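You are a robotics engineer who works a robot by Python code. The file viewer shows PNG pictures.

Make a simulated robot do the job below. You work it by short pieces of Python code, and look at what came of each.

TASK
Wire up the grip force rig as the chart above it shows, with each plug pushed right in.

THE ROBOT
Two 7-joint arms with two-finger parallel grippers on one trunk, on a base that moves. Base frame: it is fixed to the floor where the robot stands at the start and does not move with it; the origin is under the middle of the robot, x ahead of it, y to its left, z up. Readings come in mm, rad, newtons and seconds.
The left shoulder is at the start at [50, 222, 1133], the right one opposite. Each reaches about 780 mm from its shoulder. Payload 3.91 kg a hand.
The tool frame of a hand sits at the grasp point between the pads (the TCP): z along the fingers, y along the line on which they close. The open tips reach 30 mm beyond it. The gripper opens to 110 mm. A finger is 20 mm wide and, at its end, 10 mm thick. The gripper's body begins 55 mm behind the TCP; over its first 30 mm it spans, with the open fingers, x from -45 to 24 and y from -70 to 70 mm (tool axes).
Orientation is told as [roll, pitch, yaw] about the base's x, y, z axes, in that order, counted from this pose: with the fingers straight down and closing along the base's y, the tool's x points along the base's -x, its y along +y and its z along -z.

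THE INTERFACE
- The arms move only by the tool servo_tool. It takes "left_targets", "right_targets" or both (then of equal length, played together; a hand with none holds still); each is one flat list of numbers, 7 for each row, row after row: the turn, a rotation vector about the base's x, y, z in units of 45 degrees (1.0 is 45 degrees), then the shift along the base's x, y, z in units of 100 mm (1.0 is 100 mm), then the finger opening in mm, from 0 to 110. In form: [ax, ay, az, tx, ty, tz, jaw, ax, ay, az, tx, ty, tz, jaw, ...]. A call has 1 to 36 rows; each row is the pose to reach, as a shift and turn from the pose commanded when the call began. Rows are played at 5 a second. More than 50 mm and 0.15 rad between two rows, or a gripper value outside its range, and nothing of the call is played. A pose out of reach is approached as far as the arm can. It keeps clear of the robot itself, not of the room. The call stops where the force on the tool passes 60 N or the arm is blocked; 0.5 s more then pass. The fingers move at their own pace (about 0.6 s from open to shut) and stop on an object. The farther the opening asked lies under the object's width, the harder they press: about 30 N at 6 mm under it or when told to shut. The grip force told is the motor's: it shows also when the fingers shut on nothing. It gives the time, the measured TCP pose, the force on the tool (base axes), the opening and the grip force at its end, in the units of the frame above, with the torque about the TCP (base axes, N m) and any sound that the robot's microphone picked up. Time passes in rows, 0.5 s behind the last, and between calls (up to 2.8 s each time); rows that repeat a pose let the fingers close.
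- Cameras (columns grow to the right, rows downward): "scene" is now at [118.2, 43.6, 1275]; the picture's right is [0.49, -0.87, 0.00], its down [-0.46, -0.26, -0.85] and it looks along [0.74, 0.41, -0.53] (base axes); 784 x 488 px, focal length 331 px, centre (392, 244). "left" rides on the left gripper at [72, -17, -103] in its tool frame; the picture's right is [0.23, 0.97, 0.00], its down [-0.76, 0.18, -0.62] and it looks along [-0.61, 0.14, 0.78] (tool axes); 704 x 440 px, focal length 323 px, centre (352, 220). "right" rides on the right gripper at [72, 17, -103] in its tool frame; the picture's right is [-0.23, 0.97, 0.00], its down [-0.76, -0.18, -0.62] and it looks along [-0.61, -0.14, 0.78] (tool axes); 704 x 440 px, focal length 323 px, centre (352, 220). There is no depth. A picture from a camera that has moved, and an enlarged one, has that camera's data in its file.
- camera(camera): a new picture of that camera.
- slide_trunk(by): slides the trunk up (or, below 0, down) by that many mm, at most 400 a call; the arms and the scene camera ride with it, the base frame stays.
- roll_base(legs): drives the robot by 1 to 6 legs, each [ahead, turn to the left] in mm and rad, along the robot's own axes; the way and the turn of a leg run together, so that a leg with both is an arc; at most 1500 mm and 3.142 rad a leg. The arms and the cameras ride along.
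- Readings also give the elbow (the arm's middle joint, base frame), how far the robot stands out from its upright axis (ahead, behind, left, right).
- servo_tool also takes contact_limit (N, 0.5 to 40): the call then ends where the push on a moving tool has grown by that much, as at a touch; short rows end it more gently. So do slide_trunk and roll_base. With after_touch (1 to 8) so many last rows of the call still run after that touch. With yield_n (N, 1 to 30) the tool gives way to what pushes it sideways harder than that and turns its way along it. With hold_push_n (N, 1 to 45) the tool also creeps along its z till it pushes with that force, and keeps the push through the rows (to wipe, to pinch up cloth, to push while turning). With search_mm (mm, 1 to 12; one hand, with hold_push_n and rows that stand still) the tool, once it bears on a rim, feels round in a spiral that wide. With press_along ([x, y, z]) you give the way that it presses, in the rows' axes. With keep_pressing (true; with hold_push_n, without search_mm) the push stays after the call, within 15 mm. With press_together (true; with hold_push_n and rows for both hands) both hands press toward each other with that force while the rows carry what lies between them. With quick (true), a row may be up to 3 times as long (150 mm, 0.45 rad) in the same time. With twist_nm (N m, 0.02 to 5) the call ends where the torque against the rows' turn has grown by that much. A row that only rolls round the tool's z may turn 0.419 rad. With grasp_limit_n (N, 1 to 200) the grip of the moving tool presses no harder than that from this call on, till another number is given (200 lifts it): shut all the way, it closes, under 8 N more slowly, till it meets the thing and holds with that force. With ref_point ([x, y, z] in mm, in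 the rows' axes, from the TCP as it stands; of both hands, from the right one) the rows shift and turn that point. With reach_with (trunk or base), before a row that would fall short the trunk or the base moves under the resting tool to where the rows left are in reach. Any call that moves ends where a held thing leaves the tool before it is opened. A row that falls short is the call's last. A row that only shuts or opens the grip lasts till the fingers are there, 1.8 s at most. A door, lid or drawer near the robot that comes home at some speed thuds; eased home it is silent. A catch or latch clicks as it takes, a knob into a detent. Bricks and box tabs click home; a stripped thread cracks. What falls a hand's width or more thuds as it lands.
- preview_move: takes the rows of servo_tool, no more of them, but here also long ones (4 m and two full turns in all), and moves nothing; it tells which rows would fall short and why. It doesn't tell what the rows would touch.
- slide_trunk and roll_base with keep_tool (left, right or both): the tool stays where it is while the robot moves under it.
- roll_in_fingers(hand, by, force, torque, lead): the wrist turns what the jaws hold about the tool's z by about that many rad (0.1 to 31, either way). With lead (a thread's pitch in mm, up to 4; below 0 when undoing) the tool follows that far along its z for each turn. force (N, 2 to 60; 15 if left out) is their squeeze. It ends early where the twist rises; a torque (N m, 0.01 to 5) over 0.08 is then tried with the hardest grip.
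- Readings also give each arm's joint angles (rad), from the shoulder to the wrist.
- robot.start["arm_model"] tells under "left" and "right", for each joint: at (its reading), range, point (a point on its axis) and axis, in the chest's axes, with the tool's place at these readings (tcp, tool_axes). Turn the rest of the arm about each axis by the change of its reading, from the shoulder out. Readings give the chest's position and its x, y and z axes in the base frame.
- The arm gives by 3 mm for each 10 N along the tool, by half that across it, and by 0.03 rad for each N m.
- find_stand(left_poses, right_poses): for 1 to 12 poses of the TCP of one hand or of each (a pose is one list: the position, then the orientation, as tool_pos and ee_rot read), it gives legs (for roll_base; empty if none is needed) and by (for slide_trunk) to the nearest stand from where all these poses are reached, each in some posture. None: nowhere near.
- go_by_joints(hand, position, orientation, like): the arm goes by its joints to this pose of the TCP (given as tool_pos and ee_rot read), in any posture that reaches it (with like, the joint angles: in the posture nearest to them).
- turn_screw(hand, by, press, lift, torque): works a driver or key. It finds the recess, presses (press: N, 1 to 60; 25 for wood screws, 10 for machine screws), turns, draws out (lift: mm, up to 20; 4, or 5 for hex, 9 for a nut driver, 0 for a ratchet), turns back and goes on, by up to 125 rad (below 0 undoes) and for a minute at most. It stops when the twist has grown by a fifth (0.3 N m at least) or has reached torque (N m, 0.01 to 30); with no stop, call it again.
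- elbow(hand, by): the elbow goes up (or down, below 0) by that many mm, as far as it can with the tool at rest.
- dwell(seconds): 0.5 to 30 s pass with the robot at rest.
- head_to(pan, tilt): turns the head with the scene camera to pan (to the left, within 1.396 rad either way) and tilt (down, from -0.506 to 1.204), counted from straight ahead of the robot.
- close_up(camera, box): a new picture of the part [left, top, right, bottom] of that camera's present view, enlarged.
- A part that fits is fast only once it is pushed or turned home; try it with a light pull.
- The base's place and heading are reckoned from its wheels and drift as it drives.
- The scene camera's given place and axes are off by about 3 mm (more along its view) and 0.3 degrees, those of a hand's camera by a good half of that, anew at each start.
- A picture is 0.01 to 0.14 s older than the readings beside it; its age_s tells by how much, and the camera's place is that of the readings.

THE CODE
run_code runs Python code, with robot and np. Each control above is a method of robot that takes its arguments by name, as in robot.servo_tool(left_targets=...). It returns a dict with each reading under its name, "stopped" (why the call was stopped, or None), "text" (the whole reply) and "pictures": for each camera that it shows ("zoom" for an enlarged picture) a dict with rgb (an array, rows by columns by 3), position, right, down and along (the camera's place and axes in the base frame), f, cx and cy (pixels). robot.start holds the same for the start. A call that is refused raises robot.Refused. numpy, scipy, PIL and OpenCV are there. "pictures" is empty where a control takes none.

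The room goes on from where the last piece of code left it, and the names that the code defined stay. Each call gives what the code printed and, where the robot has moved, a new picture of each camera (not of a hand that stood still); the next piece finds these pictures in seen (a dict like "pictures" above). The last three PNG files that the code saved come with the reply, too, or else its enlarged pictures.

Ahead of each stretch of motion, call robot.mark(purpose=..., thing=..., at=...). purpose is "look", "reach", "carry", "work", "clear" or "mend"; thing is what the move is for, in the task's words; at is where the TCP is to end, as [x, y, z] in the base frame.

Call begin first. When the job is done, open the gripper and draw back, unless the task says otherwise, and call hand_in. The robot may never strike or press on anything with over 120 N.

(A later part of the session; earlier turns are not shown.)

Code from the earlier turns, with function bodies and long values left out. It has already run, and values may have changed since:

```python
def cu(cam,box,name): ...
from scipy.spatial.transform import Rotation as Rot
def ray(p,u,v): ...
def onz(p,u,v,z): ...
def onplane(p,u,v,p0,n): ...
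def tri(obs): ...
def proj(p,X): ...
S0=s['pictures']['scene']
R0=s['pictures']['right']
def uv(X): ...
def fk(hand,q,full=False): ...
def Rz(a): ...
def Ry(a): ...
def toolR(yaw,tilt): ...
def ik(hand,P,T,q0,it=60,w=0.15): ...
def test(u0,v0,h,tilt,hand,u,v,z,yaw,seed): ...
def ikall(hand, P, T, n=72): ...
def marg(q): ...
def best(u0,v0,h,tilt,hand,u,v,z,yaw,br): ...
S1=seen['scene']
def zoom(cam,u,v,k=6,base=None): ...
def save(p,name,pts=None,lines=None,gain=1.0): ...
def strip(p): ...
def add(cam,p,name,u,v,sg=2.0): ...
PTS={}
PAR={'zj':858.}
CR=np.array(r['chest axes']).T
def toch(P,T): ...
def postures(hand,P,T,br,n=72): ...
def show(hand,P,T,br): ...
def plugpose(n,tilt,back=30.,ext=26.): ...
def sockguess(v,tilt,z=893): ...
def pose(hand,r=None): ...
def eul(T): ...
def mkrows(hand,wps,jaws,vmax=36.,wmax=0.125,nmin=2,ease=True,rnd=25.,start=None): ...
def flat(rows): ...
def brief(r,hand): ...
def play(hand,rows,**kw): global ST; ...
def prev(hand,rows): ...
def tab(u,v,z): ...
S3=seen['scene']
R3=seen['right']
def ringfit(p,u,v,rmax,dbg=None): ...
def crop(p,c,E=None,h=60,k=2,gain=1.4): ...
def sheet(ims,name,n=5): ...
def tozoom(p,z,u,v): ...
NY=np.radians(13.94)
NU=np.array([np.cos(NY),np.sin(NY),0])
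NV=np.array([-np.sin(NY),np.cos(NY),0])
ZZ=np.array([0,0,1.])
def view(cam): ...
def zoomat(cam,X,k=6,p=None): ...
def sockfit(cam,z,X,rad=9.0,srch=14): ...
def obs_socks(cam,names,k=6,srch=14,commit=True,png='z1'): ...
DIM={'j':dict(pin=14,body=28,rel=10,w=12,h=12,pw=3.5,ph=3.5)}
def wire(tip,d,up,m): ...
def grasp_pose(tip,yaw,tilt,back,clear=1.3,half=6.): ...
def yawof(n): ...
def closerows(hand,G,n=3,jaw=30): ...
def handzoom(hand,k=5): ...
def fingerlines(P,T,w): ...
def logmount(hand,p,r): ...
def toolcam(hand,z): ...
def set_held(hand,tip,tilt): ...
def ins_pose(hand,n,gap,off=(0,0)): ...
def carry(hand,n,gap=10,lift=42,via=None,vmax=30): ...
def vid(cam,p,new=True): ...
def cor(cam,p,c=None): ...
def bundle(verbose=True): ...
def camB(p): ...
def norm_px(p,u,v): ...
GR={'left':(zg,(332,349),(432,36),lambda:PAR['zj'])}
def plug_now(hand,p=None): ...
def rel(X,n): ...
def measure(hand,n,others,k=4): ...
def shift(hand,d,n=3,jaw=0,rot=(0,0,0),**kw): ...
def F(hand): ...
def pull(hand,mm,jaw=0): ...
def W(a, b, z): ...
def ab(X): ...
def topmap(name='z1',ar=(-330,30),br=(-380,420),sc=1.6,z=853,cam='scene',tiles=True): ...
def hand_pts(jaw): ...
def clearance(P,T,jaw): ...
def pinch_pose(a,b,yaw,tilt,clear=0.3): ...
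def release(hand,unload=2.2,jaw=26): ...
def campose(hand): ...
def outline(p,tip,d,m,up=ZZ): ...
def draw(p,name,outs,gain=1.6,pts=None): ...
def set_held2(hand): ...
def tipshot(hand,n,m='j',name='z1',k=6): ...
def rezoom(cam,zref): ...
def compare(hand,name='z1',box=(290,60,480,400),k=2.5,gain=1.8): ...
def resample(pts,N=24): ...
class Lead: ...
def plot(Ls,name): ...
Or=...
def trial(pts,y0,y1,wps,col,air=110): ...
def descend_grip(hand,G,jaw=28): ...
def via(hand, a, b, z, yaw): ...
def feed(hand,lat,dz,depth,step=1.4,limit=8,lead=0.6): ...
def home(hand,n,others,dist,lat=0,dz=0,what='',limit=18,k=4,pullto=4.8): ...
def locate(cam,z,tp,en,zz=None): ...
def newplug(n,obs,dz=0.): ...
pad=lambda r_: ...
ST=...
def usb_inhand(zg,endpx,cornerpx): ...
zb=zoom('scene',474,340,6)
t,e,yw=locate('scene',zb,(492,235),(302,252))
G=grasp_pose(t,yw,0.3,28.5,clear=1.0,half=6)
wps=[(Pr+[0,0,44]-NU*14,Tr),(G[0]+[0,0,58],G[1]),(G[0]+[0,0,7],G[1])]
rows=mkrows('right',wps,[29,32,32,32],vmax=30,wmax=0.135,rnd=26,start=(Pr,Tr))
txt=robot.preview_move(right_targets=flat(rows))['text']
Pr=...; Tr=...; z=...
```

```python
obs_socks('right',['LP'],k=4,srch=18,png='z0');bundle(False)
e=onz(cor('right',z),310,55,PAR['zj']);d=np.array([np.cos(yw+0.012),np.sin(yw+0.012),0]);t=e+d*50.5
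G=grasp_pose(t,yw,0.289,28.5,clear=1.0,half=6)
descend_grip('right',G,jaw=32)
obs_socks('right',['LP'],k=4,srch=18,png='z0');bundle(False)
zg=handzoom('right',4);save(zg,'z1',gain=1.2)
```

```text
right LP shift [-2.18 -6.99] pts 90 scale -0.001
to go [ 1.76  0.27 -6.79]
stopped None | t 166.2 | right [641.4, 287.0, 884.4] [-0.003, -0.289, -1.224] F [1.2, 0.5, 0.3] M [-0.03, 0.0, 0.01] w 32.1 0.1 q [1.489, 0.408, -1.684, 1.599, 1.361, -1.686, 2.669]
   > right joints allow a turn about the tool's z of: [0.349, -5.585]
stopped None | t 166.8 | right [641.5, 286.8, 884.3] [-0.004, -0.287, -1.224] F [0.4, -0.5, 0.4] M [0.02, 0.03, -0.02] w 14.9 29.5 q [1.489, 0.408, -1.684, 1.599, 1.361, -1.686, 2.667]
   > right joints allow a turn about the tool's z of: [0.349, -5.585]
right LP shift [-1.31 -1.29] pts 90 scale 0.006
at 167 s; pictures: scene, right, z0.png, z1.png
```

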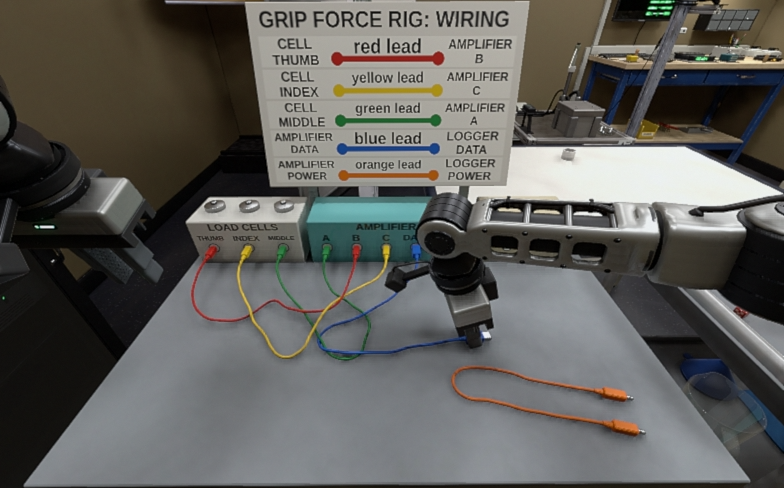

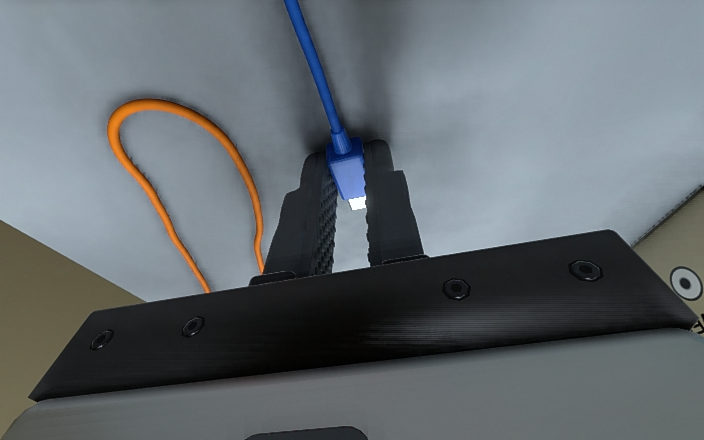

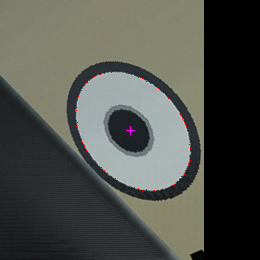

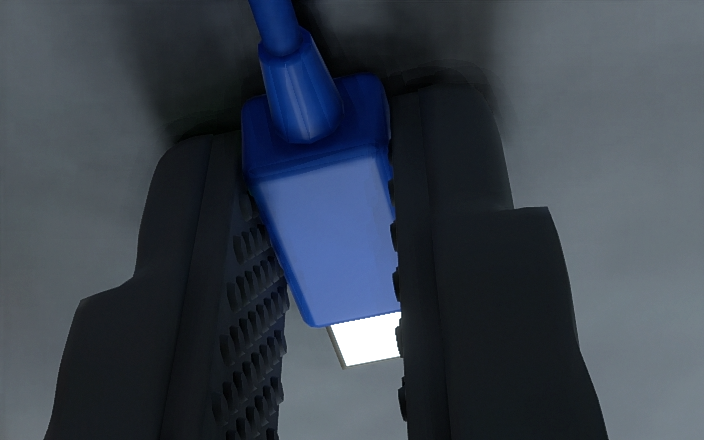

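```python
usb_inhand(zg,(286,42),(343,369))
Pr,Tr=set_held2('right')
A=ins_pose('right','LD',9,(0,0));B=ins_pose('right','LD',45,(12,6))
wps=[(Pr+ZZ*30,Tr),via('right',-150,-225,900,-45),B]
rows=mkrows('right',wps,[0]*4,vmax=20,wmax=0.125,rnd=30,start=(Pr,Tr));print(len(rows))
txt=robot.preview_move(right_targets=flat(rows))['text'];print(txt)
if 'every row is in reach' in txt:
    robot.mark(purpose='carry',thing='blue lead, plug for LOGGER DATA',at=[float(x) for x in A[0]])
    play('right',rows)
    save(zoom('scene',400,300,2.4),'z1',gain=1.3)
```

```text
len 51.08197260560647 tip [-27.42   0.55  37.32] end [21.54  0.13 22.76]
{'tip': array([-27.42,   0.55,  37.32]), 'tilt': 0.2891243855687382} end [21.54  0.13 22.76]
15
every row is in reach
stopped None | t 170.2 | right [793.3, 148.5, 923.1] [0.003, -0.288, 0.241] F [-0.3, 0.0, 0.4] M [0.02, 0.03, -0.03] w 14.9 30.5 q [1.539, 0.829, -1.637, 1.407, 1.4, -1.239, 0.613]
   > right joints allow a turn about the tool's z of: [2.443, -3.491]
at 170 s; pictures: scene, right, z2.png, z1.png
```

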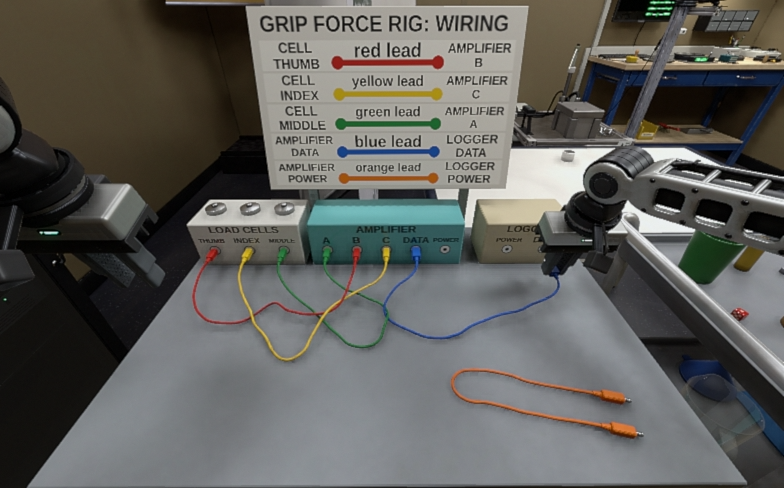

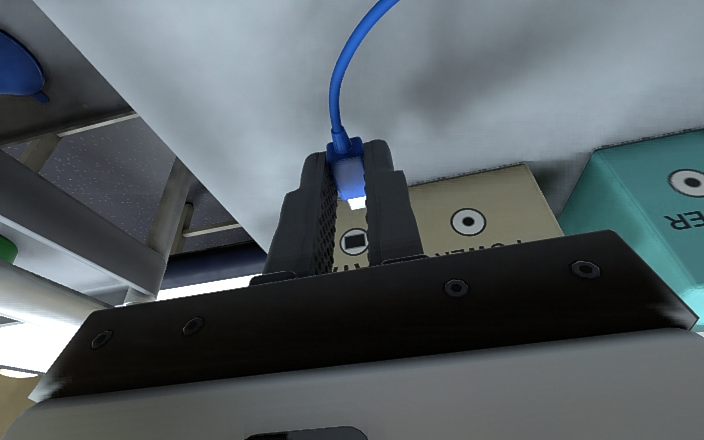

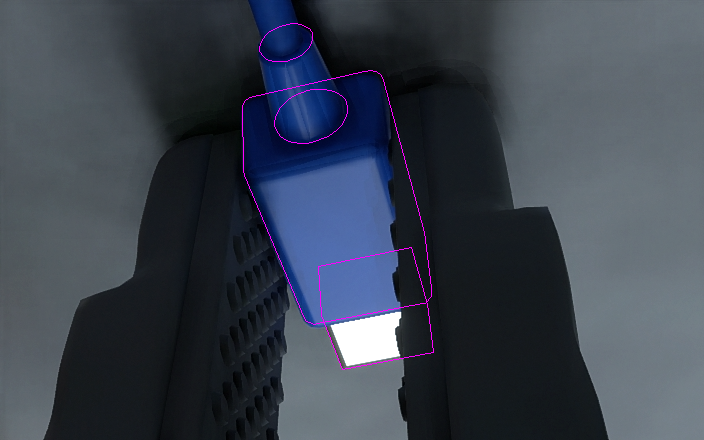

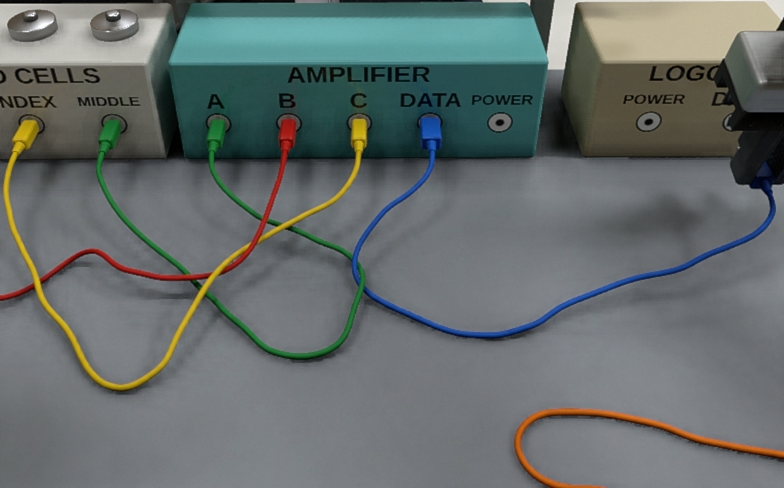

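```python
o=measure('right','LD',['P','LP','LD'],k=4)
d=np.array([-4.5,0.2,-0.5])-o
rows=[[0,0,0,*((NU*d[0]*k+NV*d[1]*k2+ZZ*d[2]*k2)/100),0] for k,k2 in((0.12,0.2),(0.35,0.55),(0.6,0.85),(0.8,1),(0.93,1),(1,1))]
play('right',rows)
o=measure('right','LD',['P','LP','LD'],k=4)
z=tipshot('right','LD',m='u',k=5)
```

```text
right P shift [-4.79 -1.91] pts 64 scale -0.001
right LP shift [-3.64 -2.34] pts 90 scale 0.002
right LD shift [-3.47 -2.6 ] pts 80 scale 0.001
tip [-43.58  13.58   5.01] end [-94.68  13.29   4.98]
stopped None | t 171.6 | right [834.7, 145.6, 916.9] [0.0, -0.289, 0.239] F [0.2, 0.1, 0.1] M [-0.01, 0.02, -0.03] w 14.9 29.7 q [1.513, 0.716, -1.609, 1.143, 1.436, -1.223, 0.456]
   > right joints allow a turn about the tool's z of: [2.443, -3.316]
right P shift [-10.71 -17.27] pts 13 scale 0.005
right LP shift [-1.48 -6.64] pts 90 scale 0.002
right LD shift [-2.01 -5.75] pts 29 scale 0.003
tip [-3.72 -0.1   0.28] end [-54.8   -0.31   0.28]
at 172 s; pictures: scene, right, z0.png, z1.png, z1r.png
```

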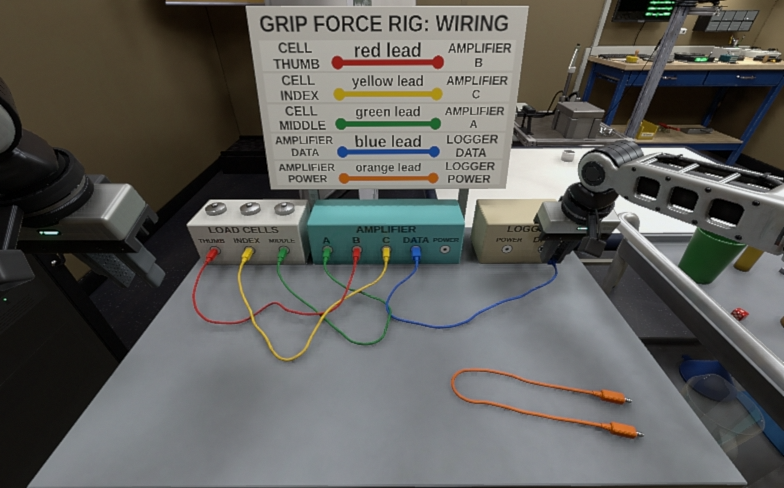

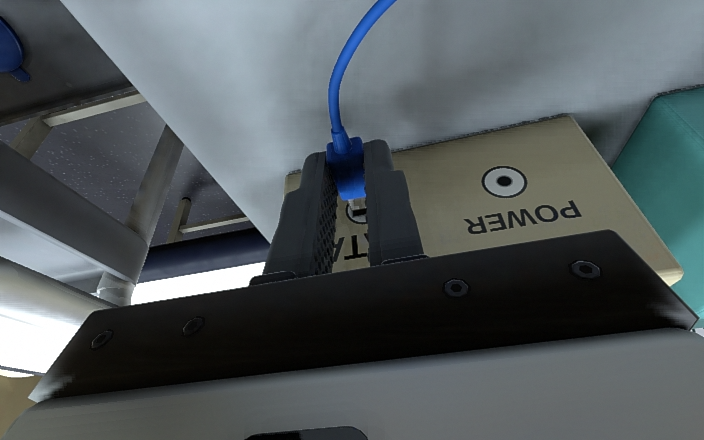

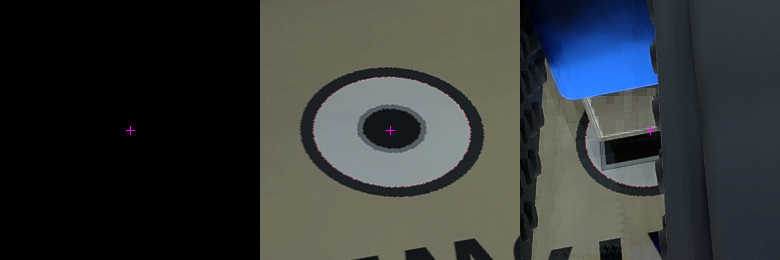

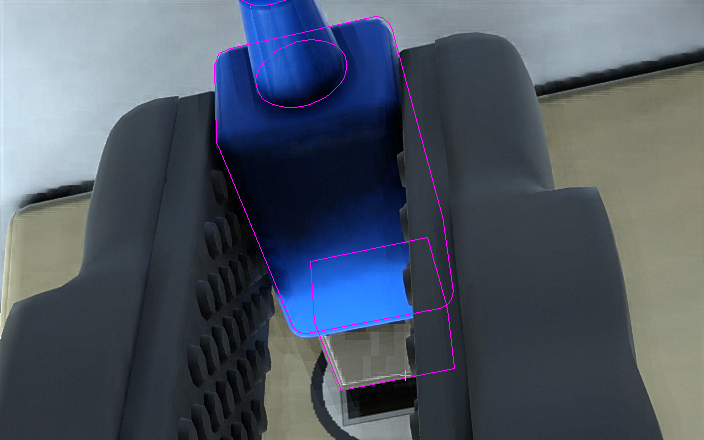

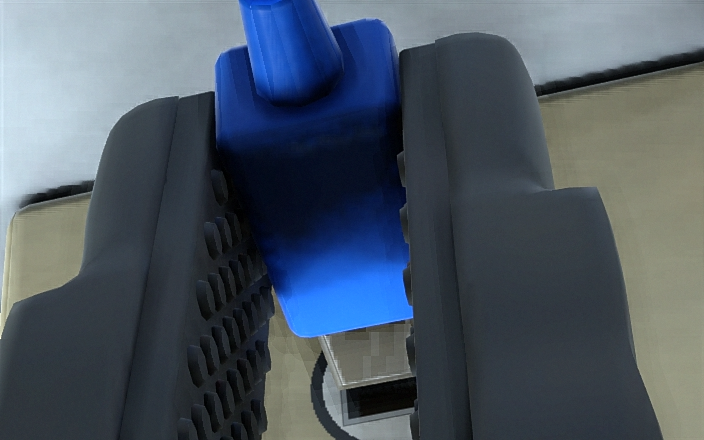

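```python
robot.mark(purpose='work',thing='push blue plug into LOGGER DATA',at=[float(x) for x in ins_pose('right','LD',-13)[0]])
feed('right',0.2,-0.8,11,step=1.4,limit=9,lead=1.0)
o=measure('right','LD',['LP','LD'],k=4)
z=tipshot('right','LD',m='u',k=5)
```

```text
stopped None | t 173.9 | right [844.8, 146.9, 916.8] [0.001, -0.284, 0.238] F [-2.6, -0.8, 1.0] M [-0.01, 0.08, -0.01] w 14.9 29.8 q [1.508, 0.67, -1.6, 1.061, 1.447, -1.225, 0.417]
   > right joints allow a turn about the tool's z of: [2.618, -3.316]
F [-2.72 -0.15  1.  ]
right LP shift [-8.48  8.87] pts 90 scale 0.004
right LD shift [-7.72  8.24] pts 28 scale 0.003
tip [ 6.16  0.01 -0.77] end [-44.96  -0.23  -0.52]
at 174 s; pictures: scene, right, z0.png, z1.png, z1r.png
```

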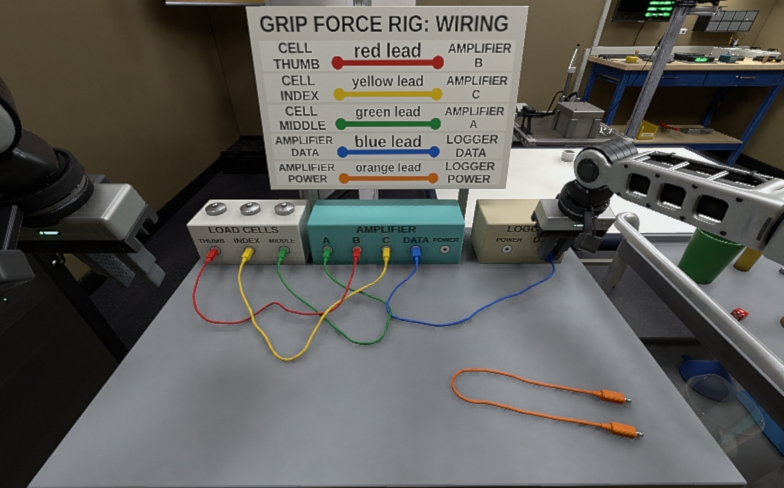

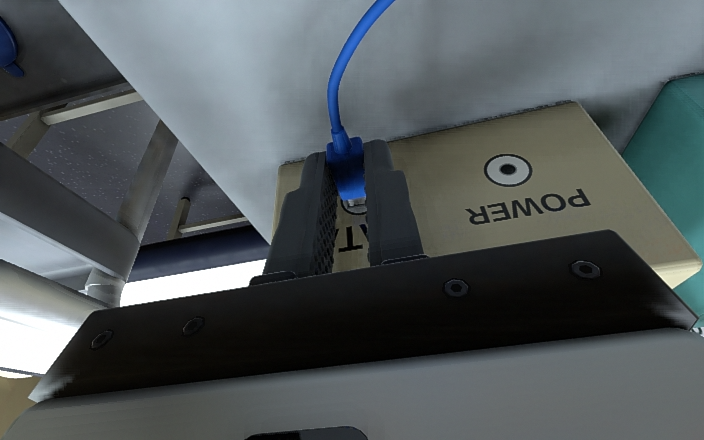

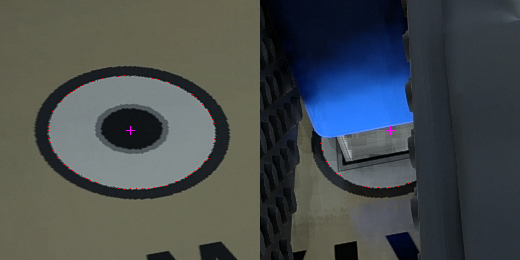

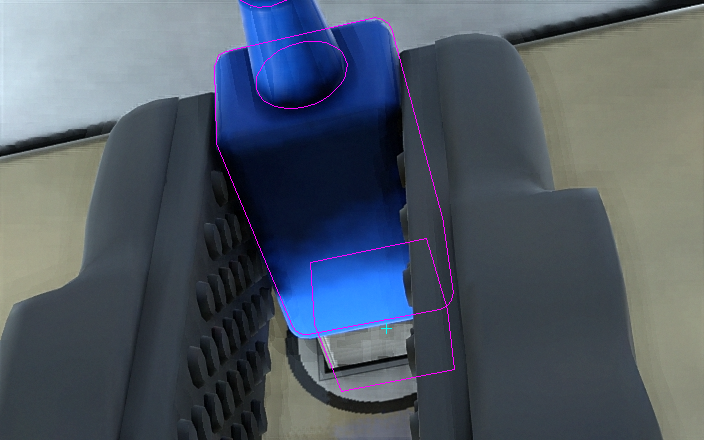

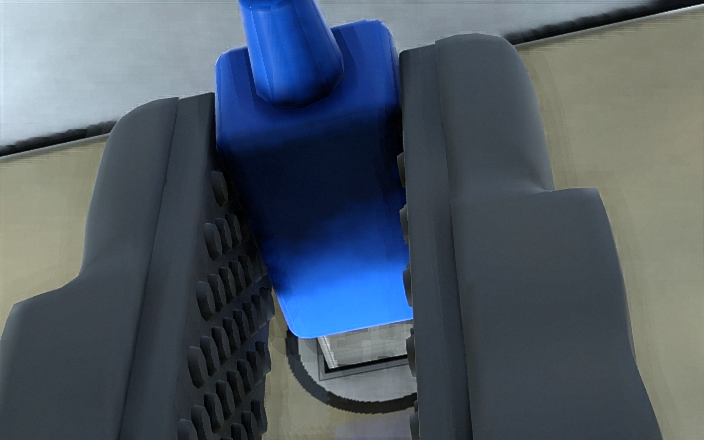

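```python
o=home('right','LD',['LP'],10.0,0,0,'blue plug in LOGGER DATA',pullto=5.2)
zo=zoom('scene',620,414,6);pc=cor('scene',zo);DIM['b']=dict(pin=10,body=27,rel=10,w=13,h=13,pw=5.5,ph=5.5,r=2,r0=4,r1=2.75)
draw(pc,'z1',sum([outline(pc,PTS[n+'t'],PTS[n+'t']-PTS[n+'e'],DIM['b']) for n in('o1','o2')],[]),gain=1.3)
CH=np.array(ST['chest position']);CH[:2]=(170.5,293)
for n,dy in(('o2',0),('o2',8),('o1',0),('o1',-12),('o1',10)):
  for tl in(0.2,0.3):
    Gq=grasp_pose(PTS[n+'t'],yawof(n)+np.radians(dy),tl,25,half=6.5);out=[]
    for br in(-1,1):
        Q=ikall('right',*toch(*Gq));Q=Q[Q[:,5]*br>0];m=marg(Q);out.append((round(float(m.max()),2),Q[m.argmax()].round(2).tolist()))
    print(n,round(np.degrees(yawof(n)-NY)+dy),tl,out)
```

```text
stopped None | t 175.6 | right [852.3, 149.6, 918.0] [0.002, -0.277, 0.239] F [-10.2, -2.0, 2.7] M [0.01, 0.15, 0.05] w 14.9 30.3 q [1.503, 0.637, -1.592, 0.993, 1.459, -1.23, 0.377]
   > right joints allow a turn about the tool's z of: [2.618, -3.316]
   > heard: snap
F [-10.38   0.52   2.7 ]
right LP shift [-5.01 -2.61] pts 90 scale 0.004
tip [12.98  0.04 -0.8 ] end [-38.14  -0.31  -0.27]
stopped None | t 176.7 | right [851.4, 149.5, 916.1] [0.004, -0.296, 0.24] F [6.8, 4.9, -0.5] M [0.12, -0.12, 0.05] w 14.9 30.2 q [1.539, 0.66, -1.653, 1.04, 1.487, -1.194, 0.403]
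   > right joints allow a turn about the tool's z of: [2.618, -3.316]
F [ 7.44  2.33 -1.2 ]
right LP shift [-10.31  -2.48] pts 90 scale 0.002
tip [12.97 -0.05 -0.75] end [-38.16  -0.42  -1.25]
o2 -105 0.2 [(0.23, [1.08, 1.07, -1.23, 2.07, 1.25, -1.78, 2.77]), (0.44, [1.7, 1.06, -1.97, 2.07, -1.71, 1.48, -0.3])]
o2 -105 0.3 [(0.17, [1.22, 1.02, -1.41, 2.05, 1.26, -1.82, 2.84]), (0.46, [1.76, 0.97, -2.05, 2.05, -1.7, 1.52, -0.24])]
o2 -97 0.2 [(0.31, [1.22, 1.11, -1.41, 2.11, 1.27, -1.7, 2.68]), (0.4, [1.84, 1.04, -2.14, 2.11, -1.71, 1.4, -0.4])]
o2 -97 0.3 [(0.25, [1.35, 1.04, -1.58, 2.1, 1.26, -1.74, 2.75]), (0.41, [1.77, 0.99, -2.06, 2.1, -1.75, 1.51, -0.34])]
o1 -105 0.2 [(0.13, [0.83, 1.09, -1.0, 2.24, 1.2, -1.88, 2.85]), (0.27, [1.86, 1.08, -2.17, 2.24, -1.71, 1.42, -0.17])]
o1 -105 0.3 [(0.07, [1.01, 1.04, -1.22, 2.22, 1.21, -1.92, 2.93]), (0.29, [1.89, 0.97, -2.22, 2.22, -1.69, 1.46, -0.1])]
o1 -117 0.2 [(-0.0, [0.74, 1.04, -0.86, 2.19, 1.2, -1.95, 3.0]), (0.32, [1.86, 1.07, -2.16, 2.19, -1.66, 1.42, -0.01])]
o1 -117 0.3 [(-0.05, [0.8, 0.96, -0.93, 2.15, 1.17, -2.06, 3.04]), (0.36, [1.77, 1.0, -2.08, 2.15, -1.66, 1.53, 0.03])]
o1 -95 0.2 [(0.22, [1.14, 1.16, -1.37, 2.29, 1.25, -1.72, 2.76]), (0.22, [2.0, 1.04, -2.33, 2.29, -1.73, 1.33, -0.29])]
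o1 -95 0.3 [(0.17, [1.14, 1.08, -1.38, 2.28, 1.2, -1.84, 2.82]), (0.23, [1.9, 0.98, -2.23, 2.28, -1.76, 1.45, -0.21])]
at 177 s; pictures: scene, right, z0.png, z1.png
```

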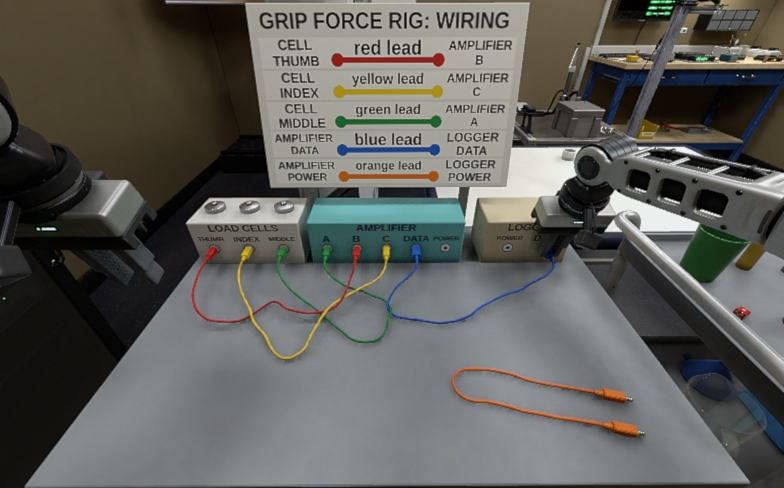

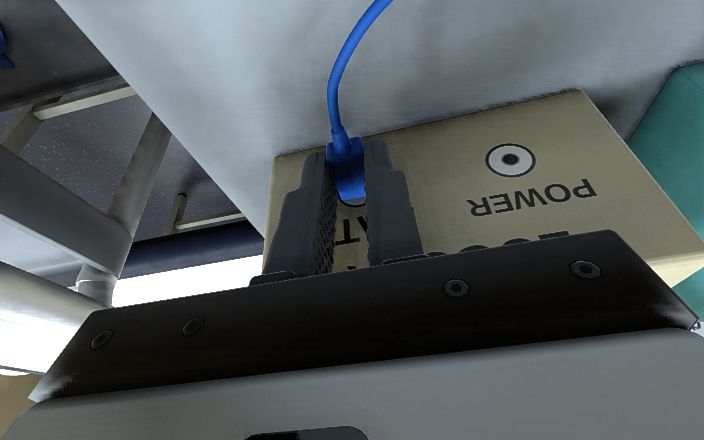

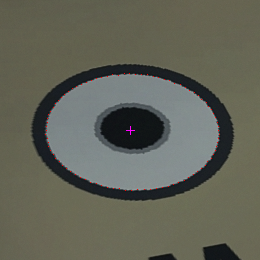

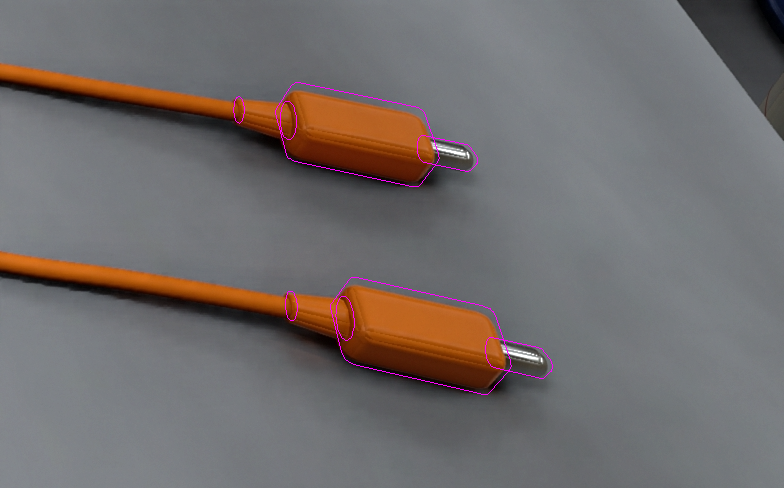

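```python
X,er=tri([(S0,664,338),(R0,257,266)]);print('handle bend',ab(X),er)
X2,er=tri([(S0,663,362),(R0,259,250)]);print('handle foot',ab(X2),er)
X3,er=tri([(S0,664,338),(S1,481,55)]);print(ab(X3),er)
Xc,er=tri([(cor('scene',S3),720,232),(cor('right',R3),118,290)]);print('cup rim',ab(Xc),er)
DIM['b'].update(pin=9.5,body=28,w=12,h=12)
t,e,yw=locate('scene',zo,(473,157),(238,111));t1,e1,yw1=locate('scene',zo,(548,366),(290,307))
G=grasp_pose(t,yw+np.radians(2),0.2,25,clear=1.0)
Q=postures('right',*G,-1)
for q in Q[::2]: print(q,ab(CR@fk('right',q,True)[2][3]+CH).round(0),round(marg(q),2))
Pr,Tr=campose('right')
wps=[(Pr+[0,0,44]-NU*14,Tr),(G[0]+[0,0,58],G[1]),(G[0]+[0,0,7],G[1])]
rows=mkrows('right',wps,[29,28,28,28],vmax=30,wmax=0.135,rnd=26,start=(Pr,Tr));print(len(rows))
print(robot.preview_move(right_targets=flat(rows))['text'])
ims=[]
for w in ([((-75,-116),104),((-38,-116),0)],[((-230,-190),60),((-75,-116),44),((-38,-116),0)],[((-270,-200),70),((-180,-120),34),((-38,-116),0)]):
    ims.append(plot(trial(Or,-104,-104,w,(255,140,0),air=130),None))
sheet(ims,'z1',2)
```

```text
handle bend [-384.22 -496.17  948.13] [0.36 0.36]
handle foot [-366.85 -523.1   888.87] [0.97 0.97]
[-325.13 -537.53  897.54] [0.62 0.62]
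cup rim [ -28.62 -610.32  941.13] [3.16 3.16]
tip [-292.5  -326.38  856.18] len 47.3 yaw -103.3
tip [-336.04 -315.37  856.18] len 47.3 yaw -104.5
[ 2.12  0.88 -2.5   2.08  1.58 -1.17  2.82] [-424. -453. 1226.] 0.06
[ 1.95  0.99 -2.27  2.08  1.49 -1.33  2.81] [-433. -472. 1189.] 0.19
[ 1.7   1.07 -1.97  2.08  1.41 -1.48  2.79] [-443. -483. 1150.] 0.21
[ 1.39  1.1  -1.6   2.08  1.33 -1.63  2.76] [-452. -487. 1109.] 0.24
[ 1.07  1.08 -1.23  2.08  1.24 -1.78  2.72] [-460. -484. 1067.] 0.23
[ 0.81  1.01 -0.91  2.08  1.14 -1.92  2.66] [-468. -474. 1027.] 0.09
[-0.84  2.52  0.32  2.08  1.77 -0.87  2.78] [-406. -399. 1288.] 0.04
[-0.91  2.39  0.46  2.08  1.67 -1.02  2.81] [-415. -429. 1259.] 0.18
[-1.02  2.26  0.64  2.08  1.58 -1.17  2.82] [-424. -453. 1226.] 0.13
18
every row is in reach
[([-332.0, -303.0], -111), ([-329.0, -297.0], -123)]
[([-330.0, -298.0], -111), ([-327.0, -292.0], -122)]
[([-330.0, -285.0], -110), ([-326.0, -289.0], -121)]
at 177 s; pictures: scene, z1.png
```

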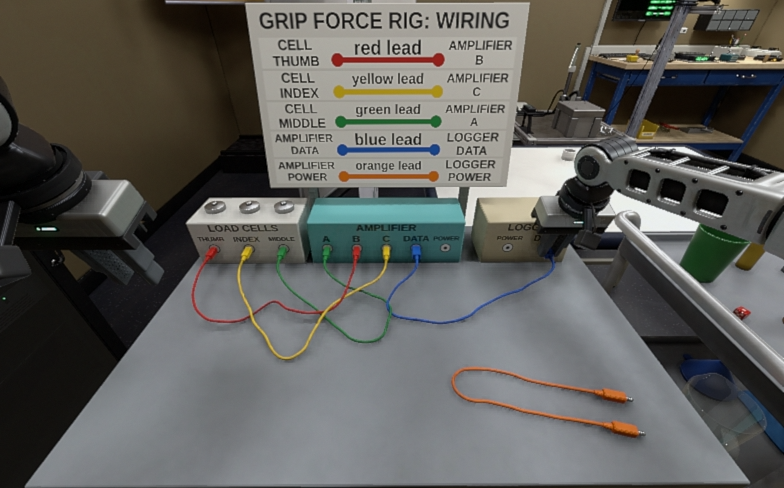

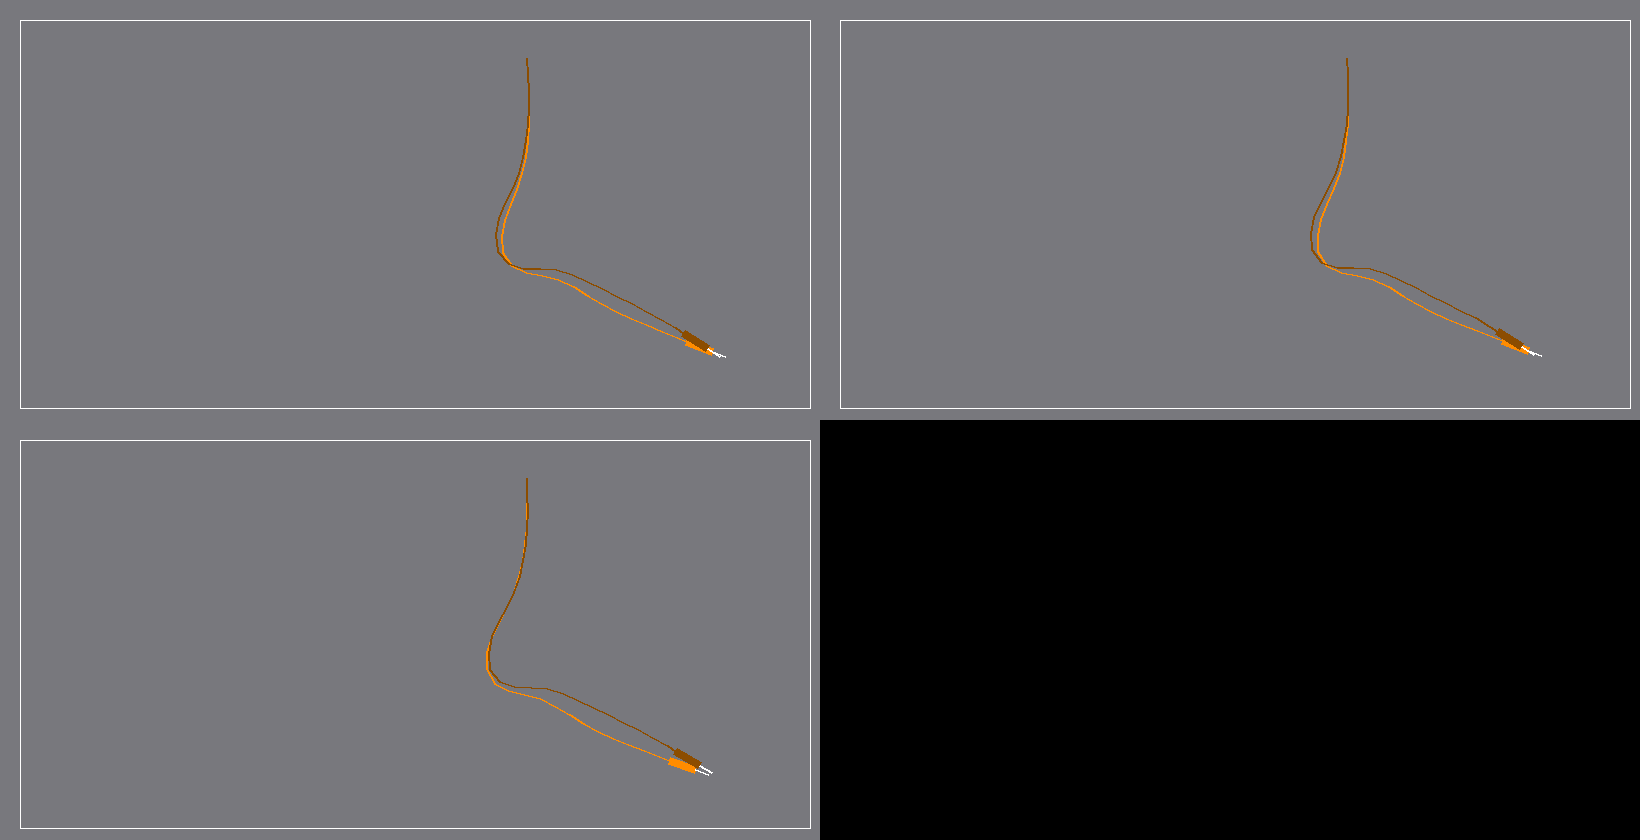

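```python
robot.mark(purpose='clear',thing='blue plug in LOGGER DATA',at=[float(x) for x in Pr])
release('right',2.6,jaw=29)
robot.mark(purpose='reach',thing='orange lead, first plug',at=[float(x) for x in G[0]])
play('right',rows);print(ab(np.array(ST['right_elbow'])))
z=handzoom('right',3);pc=cor('right',z);draw(pc,'z1',outline(pc,t,t-e,DIM['b'])+outline(pc,t1,t1-e1,DIM['b']),gain=1.1)
Pr,Tr=campose('right');print(Pr-G[0],np.round(eul(Tr),4).tolist(),np.round(eul(G[1]),4).tolist())
```

```text
stopped None | t 177.5 | right [850.4, 147.6, 917.0] [0.003, -0.288, 0.24] F [0.0, -0.1, -0.4] M [0.03, 0.0, 0.01] w 29.0 0.1 q [1.538, 0.654, -1.649, 1.025, 1.494, -1.204, 0.391]
   > right joints allow a turn about the tool's z of: [2.618, -3.316]
stopped None | t 181.5 | right [593.0, 98.1, 889.7] [-0.003, -0.194, -1.527] F [-0.6, -0.5, 0.1] M [0.01, 0.02, -0.01] w 29.0 0.1 q [1.539, 1.103, -1.752, 2.084, 1.382, -1.576, 2.763]
   > right joints allow a turn about the tool's z of: [0.175, -5.76]
[-450.1  -489.69 1128.1 ]
[-0.26 -1.36  6.12] [-0.002, -0.1939, -1.5259] [-0.0, -0.2, -1.5252]
at 182 s; pictures: scene, right, z1.png
```

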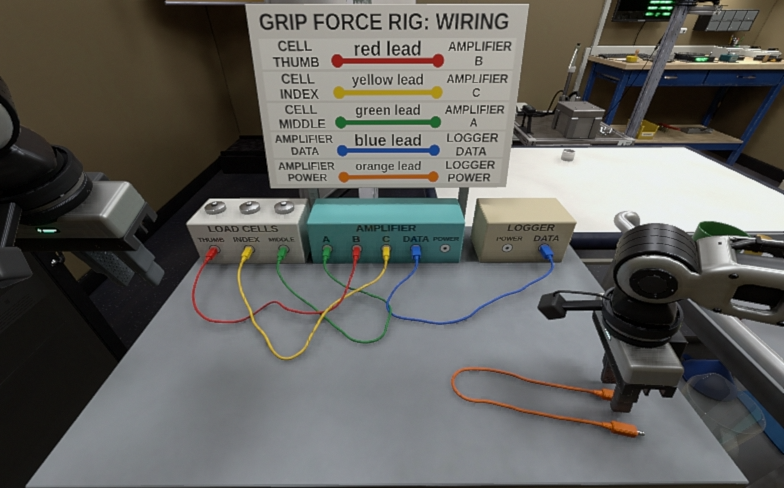

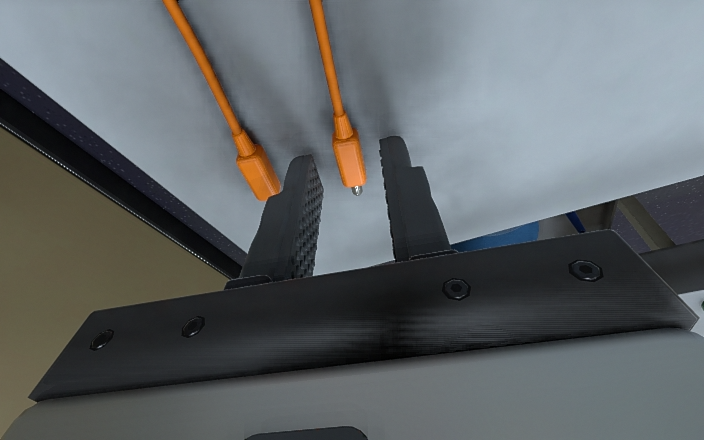

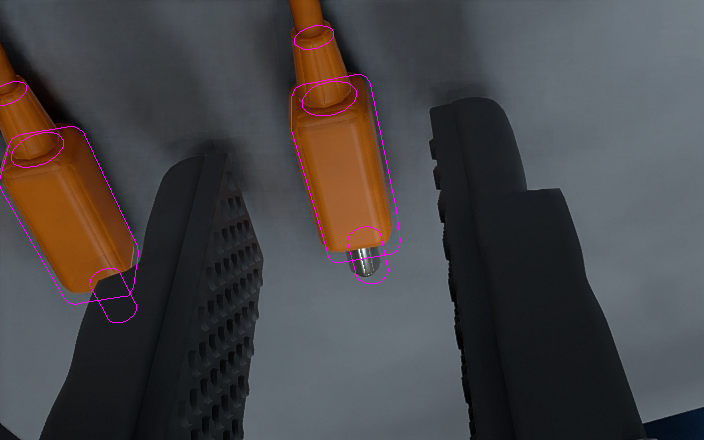

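```python
newplug('o3',[('scene',zo,(473,157),(238,111)),('right',z,(367,269),(311,31))])
G=grasp_pose(PTS['o3t'],yawof('o3')+np.radians(2),0.194,25,clear=1.0)
descend_grip('right',G,jaw=29)
zg=handzoom('right',4);save(zg,'z1',gain=1.2)
zo1=zoomat('right',t1*.5+e1*.5,3);save(zo1,'z2',gain=1.2)
```

```text
o3 [-292.87 -325.38  856.18] 46.7 -104.0
to go [-0.21  2.64 -6.71]
stopped None | t 182.4 | right [591.7, 103.0, 883.6] [-0.003, -0.192, -1.524] F [0.6, 0.4, 0.0] M [-0.02, -0.04, 0.04] w 29.0 0.1 q [1.524, 1.089, -1.758, 2.08, 1.372, -1.564, 2.775]
   > right joints allow a turn about the tool's z of: [0.175, -5.76]
stopped None | t 183.0 | right [591.8, 102.9, 883.6] [-0.003, -0.192, -1.524] F [-0.5, -0.9, 0.6] M [-0.02, -0.02, -0.05] w 10.9 29.8 q [1.524, 1.089, -1.758, 2.08, 1.372, -1.564, 2.775]
   > right joints allow a turn about the tool's z of: [0.175, -5.76]
at 183 s; pictures: scene, right, z1.png, z2.png
```

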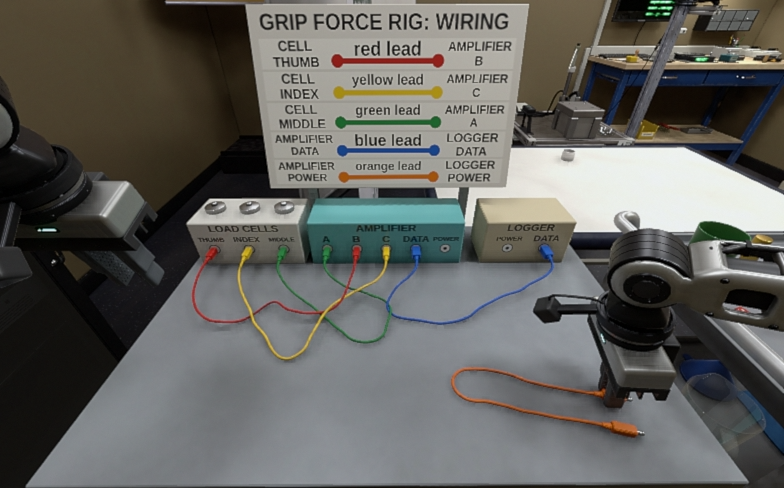

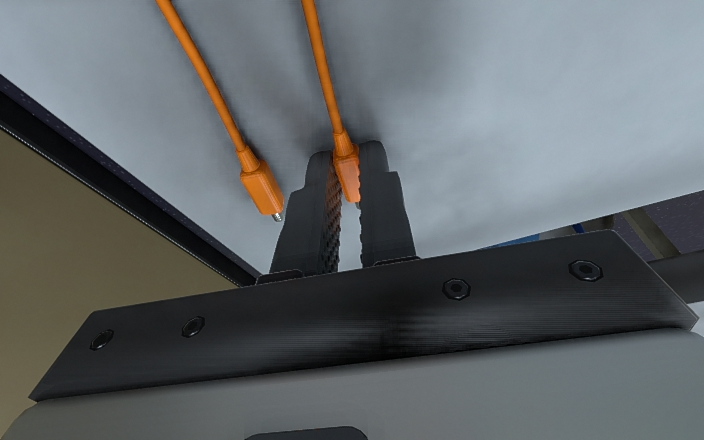

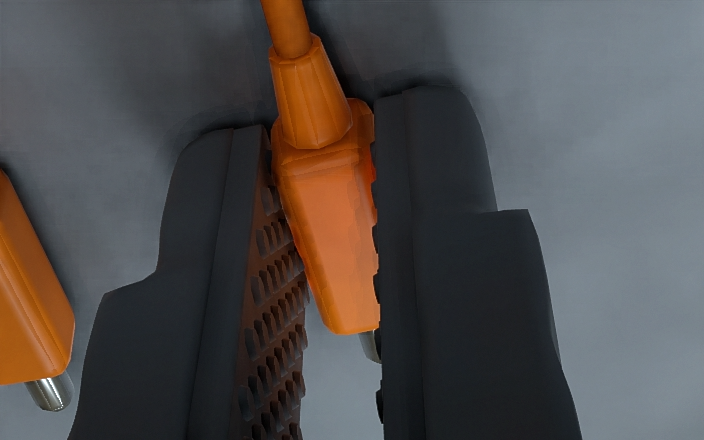

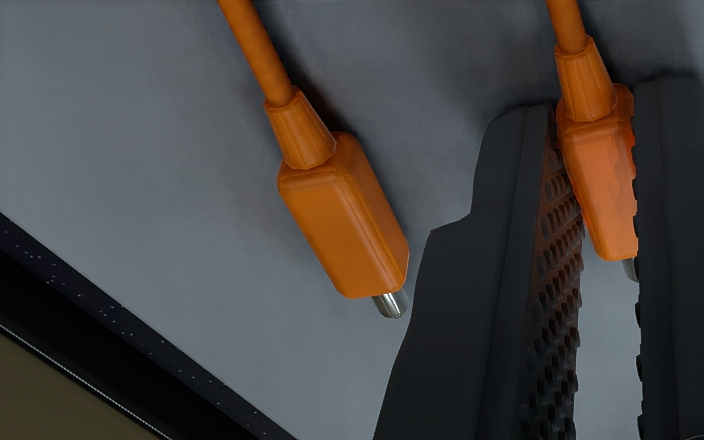

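```python
newplug('o4',[('scene',zo,(548,366),(290,307)),('right',zo1,(394,310),(284,97))])
GR['right']=(zg,(386,354),(295,48),lambda:PAR['zj'])
Pr,Tr=set_held2('right');t,e=plug_now('right');print(np.linalg.norm(t-e))
draw(cor('right',zg),'z2',outline(cor('right',zg),t,t-e,DIM['b']),gain=1.2)
A=ins_pose('right','P',9,(0,-0.4));B=ins_pose('right','P',36,(0,10))
wps=[(Pr+ZZ*32,Tr),via('right',-215,-190,912,-48),B,A]
rows=mkrows('right',wps,[0]*5,vmax=26,wmax=0.125,rnd=26,start=(Pr,Tr));print(len(rows))
print(min(clearance(Pr+r_[3:6]*100,Rot.from_rotvec(r_[:3]*np.pi/4).as_matrix()@Tr,12)[0] for r_ in rows),clearance(*ins_pose('right','P',-9.5),28))
txt=robot.preview_move(right_targets=flat(rows))['text'];print(txt)
if 'every row is in reach' in txt:
    robot.mark(purpose='carry',thing='orange lead, plug for AMPLIFIER POWER',at=[float(x) for x in A[0]])
    play('right',rows)
    o=measure('right','P',['C','P','LP'],k=4)
    z=tipshot('right','P',m='b',k=5)
```

```text
o4 [-336.4  -314.37  856.21] 46.9 -104.9
{'tip': array([-26.61,   0.01,  33.45]), 'tilt': 0.19189923559388133} end [19.84  0.3  24.43]
47.32000017399519
19
25.92471118142179 (7.424711181421846, 35.7207818343752)
every row is in reach
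stopped None | t 187.2 | right [785.8, 334.2, 916.9] [0.0, -0.192, 0.236] F [-0.2, -0.2, -0.9] M [0.01, 0.01, 0.03] w 10.8 30.2 q [1.518, 0.258, -1.614, 0.972, 1.433, -1.351, 0.737]
   > right joints allow a turn about the tool's z of: [2.269, -3.665]
right C shift [-1.33 -2.67] pts 59 scale 0.007
right P shift [-6.03 -1.32] pts 34 scale 0.001
right LP shift [-7.71 -0.86] pts 90 scale 0.007
tip [-9.64 -0.68 -0.76] end [-56.94  -0.12  -0.73]
at 187 s; pictures: scene, right, z0.png, z1.png, z1r.png
```

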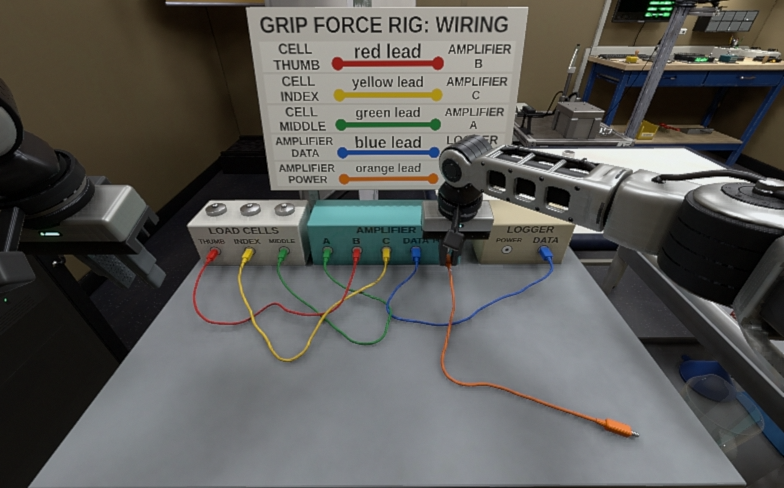

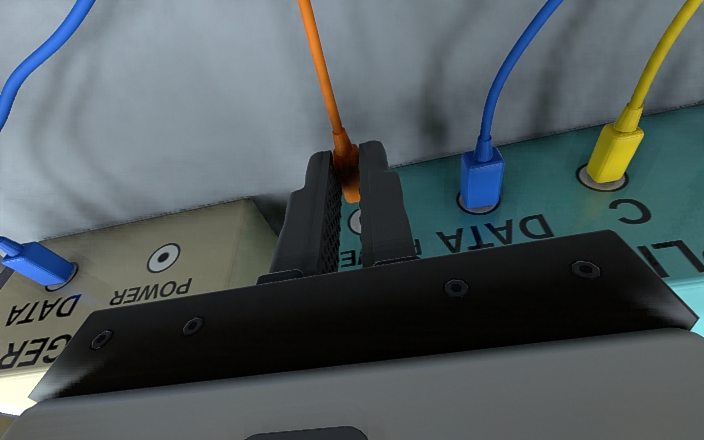

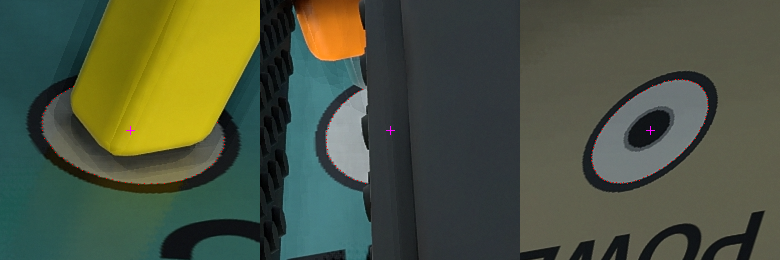

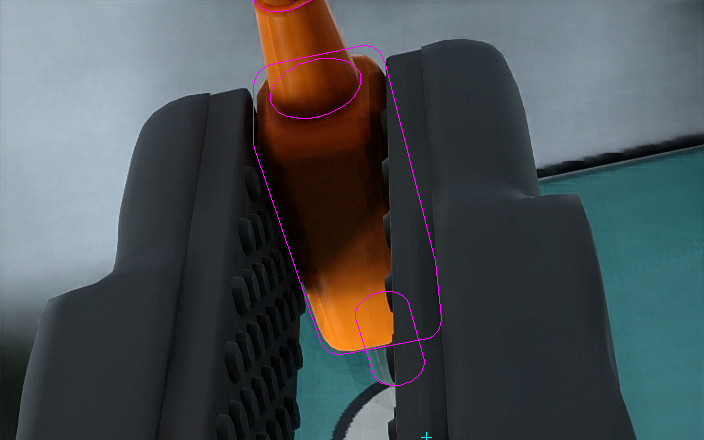

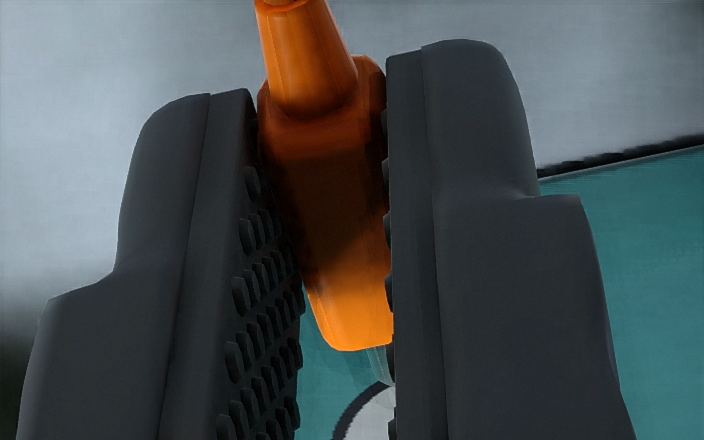

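```python
robot.mark(purpose='carry',thing='orange lead, plug into AMPLIFIER POWER',at=[float(x) for x in ins_pose('right','P',-9.5)[0]])
shift('right',[6.4,0.9,0.2],n=3,contact_limit=4)
o=measure('right','P',['C','P','LP'],k=4)
if abs(o[1])<1.2 and abs(o[2]+0.4)<1.2:
    robot.mark(purpose='work',thing='push orange plug into AMPLIFIER POWER',at=[float(x) for x in ins_pose('right','P',-9.5)[0]])
    feed('right',0.0-o[1],-0.4-o[2],6-o[0],step=1.3,limit=8)
    o=measure('right','P',['C','P','LP'],k=4)
z=tipshot('right','P',m='b',k=5)
```

```text
stopped None | t 188.2 | right [792.6, 336.3, 916.5] [-0.002, -0.192, 0.234] F [-0.4, 0.5, 0.4] M [0.03, 0.02, 0.01] w 10.8 30.0 q [1.515, 0.229, -1.609, 0.908, 1.436, -1.349, 0.702]
   > right joints allow a turn about the tool's z of: [2.269, -3.665]
right C shift [-0.   -6.96] pts 57 scale 0.008
right P shift [-7.44 -5.08] pts 36 scale -0.0
right LP shift [-10.62  -4.33] pts 90 scale 0.008
tip [-2.5  -0.08 -1.24] end [-49.78   0.58  -1.22]
stopped None | t 190.2 | right [798.8, 337.8, 918.0] [-0.001, -0.182, 0.236] F [-5.3, -1.9, 0.6] M [-0.07, 0.18, 0.0] w 10.8 29.9 q [1.513, 0.194, -1.602, 0.829, 1.445, -1.356, 0.658]
   > right joints allow a turn about the tool's z of: [2.269, -3.665]
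F [-5.6  -0.57  0.6 ]
right C shift [-5.76 -0.11] pts 57 scale 0.001
right P shift [-4.93  0.46] pts 29 scale -0.0
right LP shift [-5.12  1.11] pts 90 scale 0.006
tip [ 3.69 -0.08 -0.49] end [-43.58   0.6   -0.09]
at 190 s; pictures: scene, right, z0.png, z1.png, z1r.png
```

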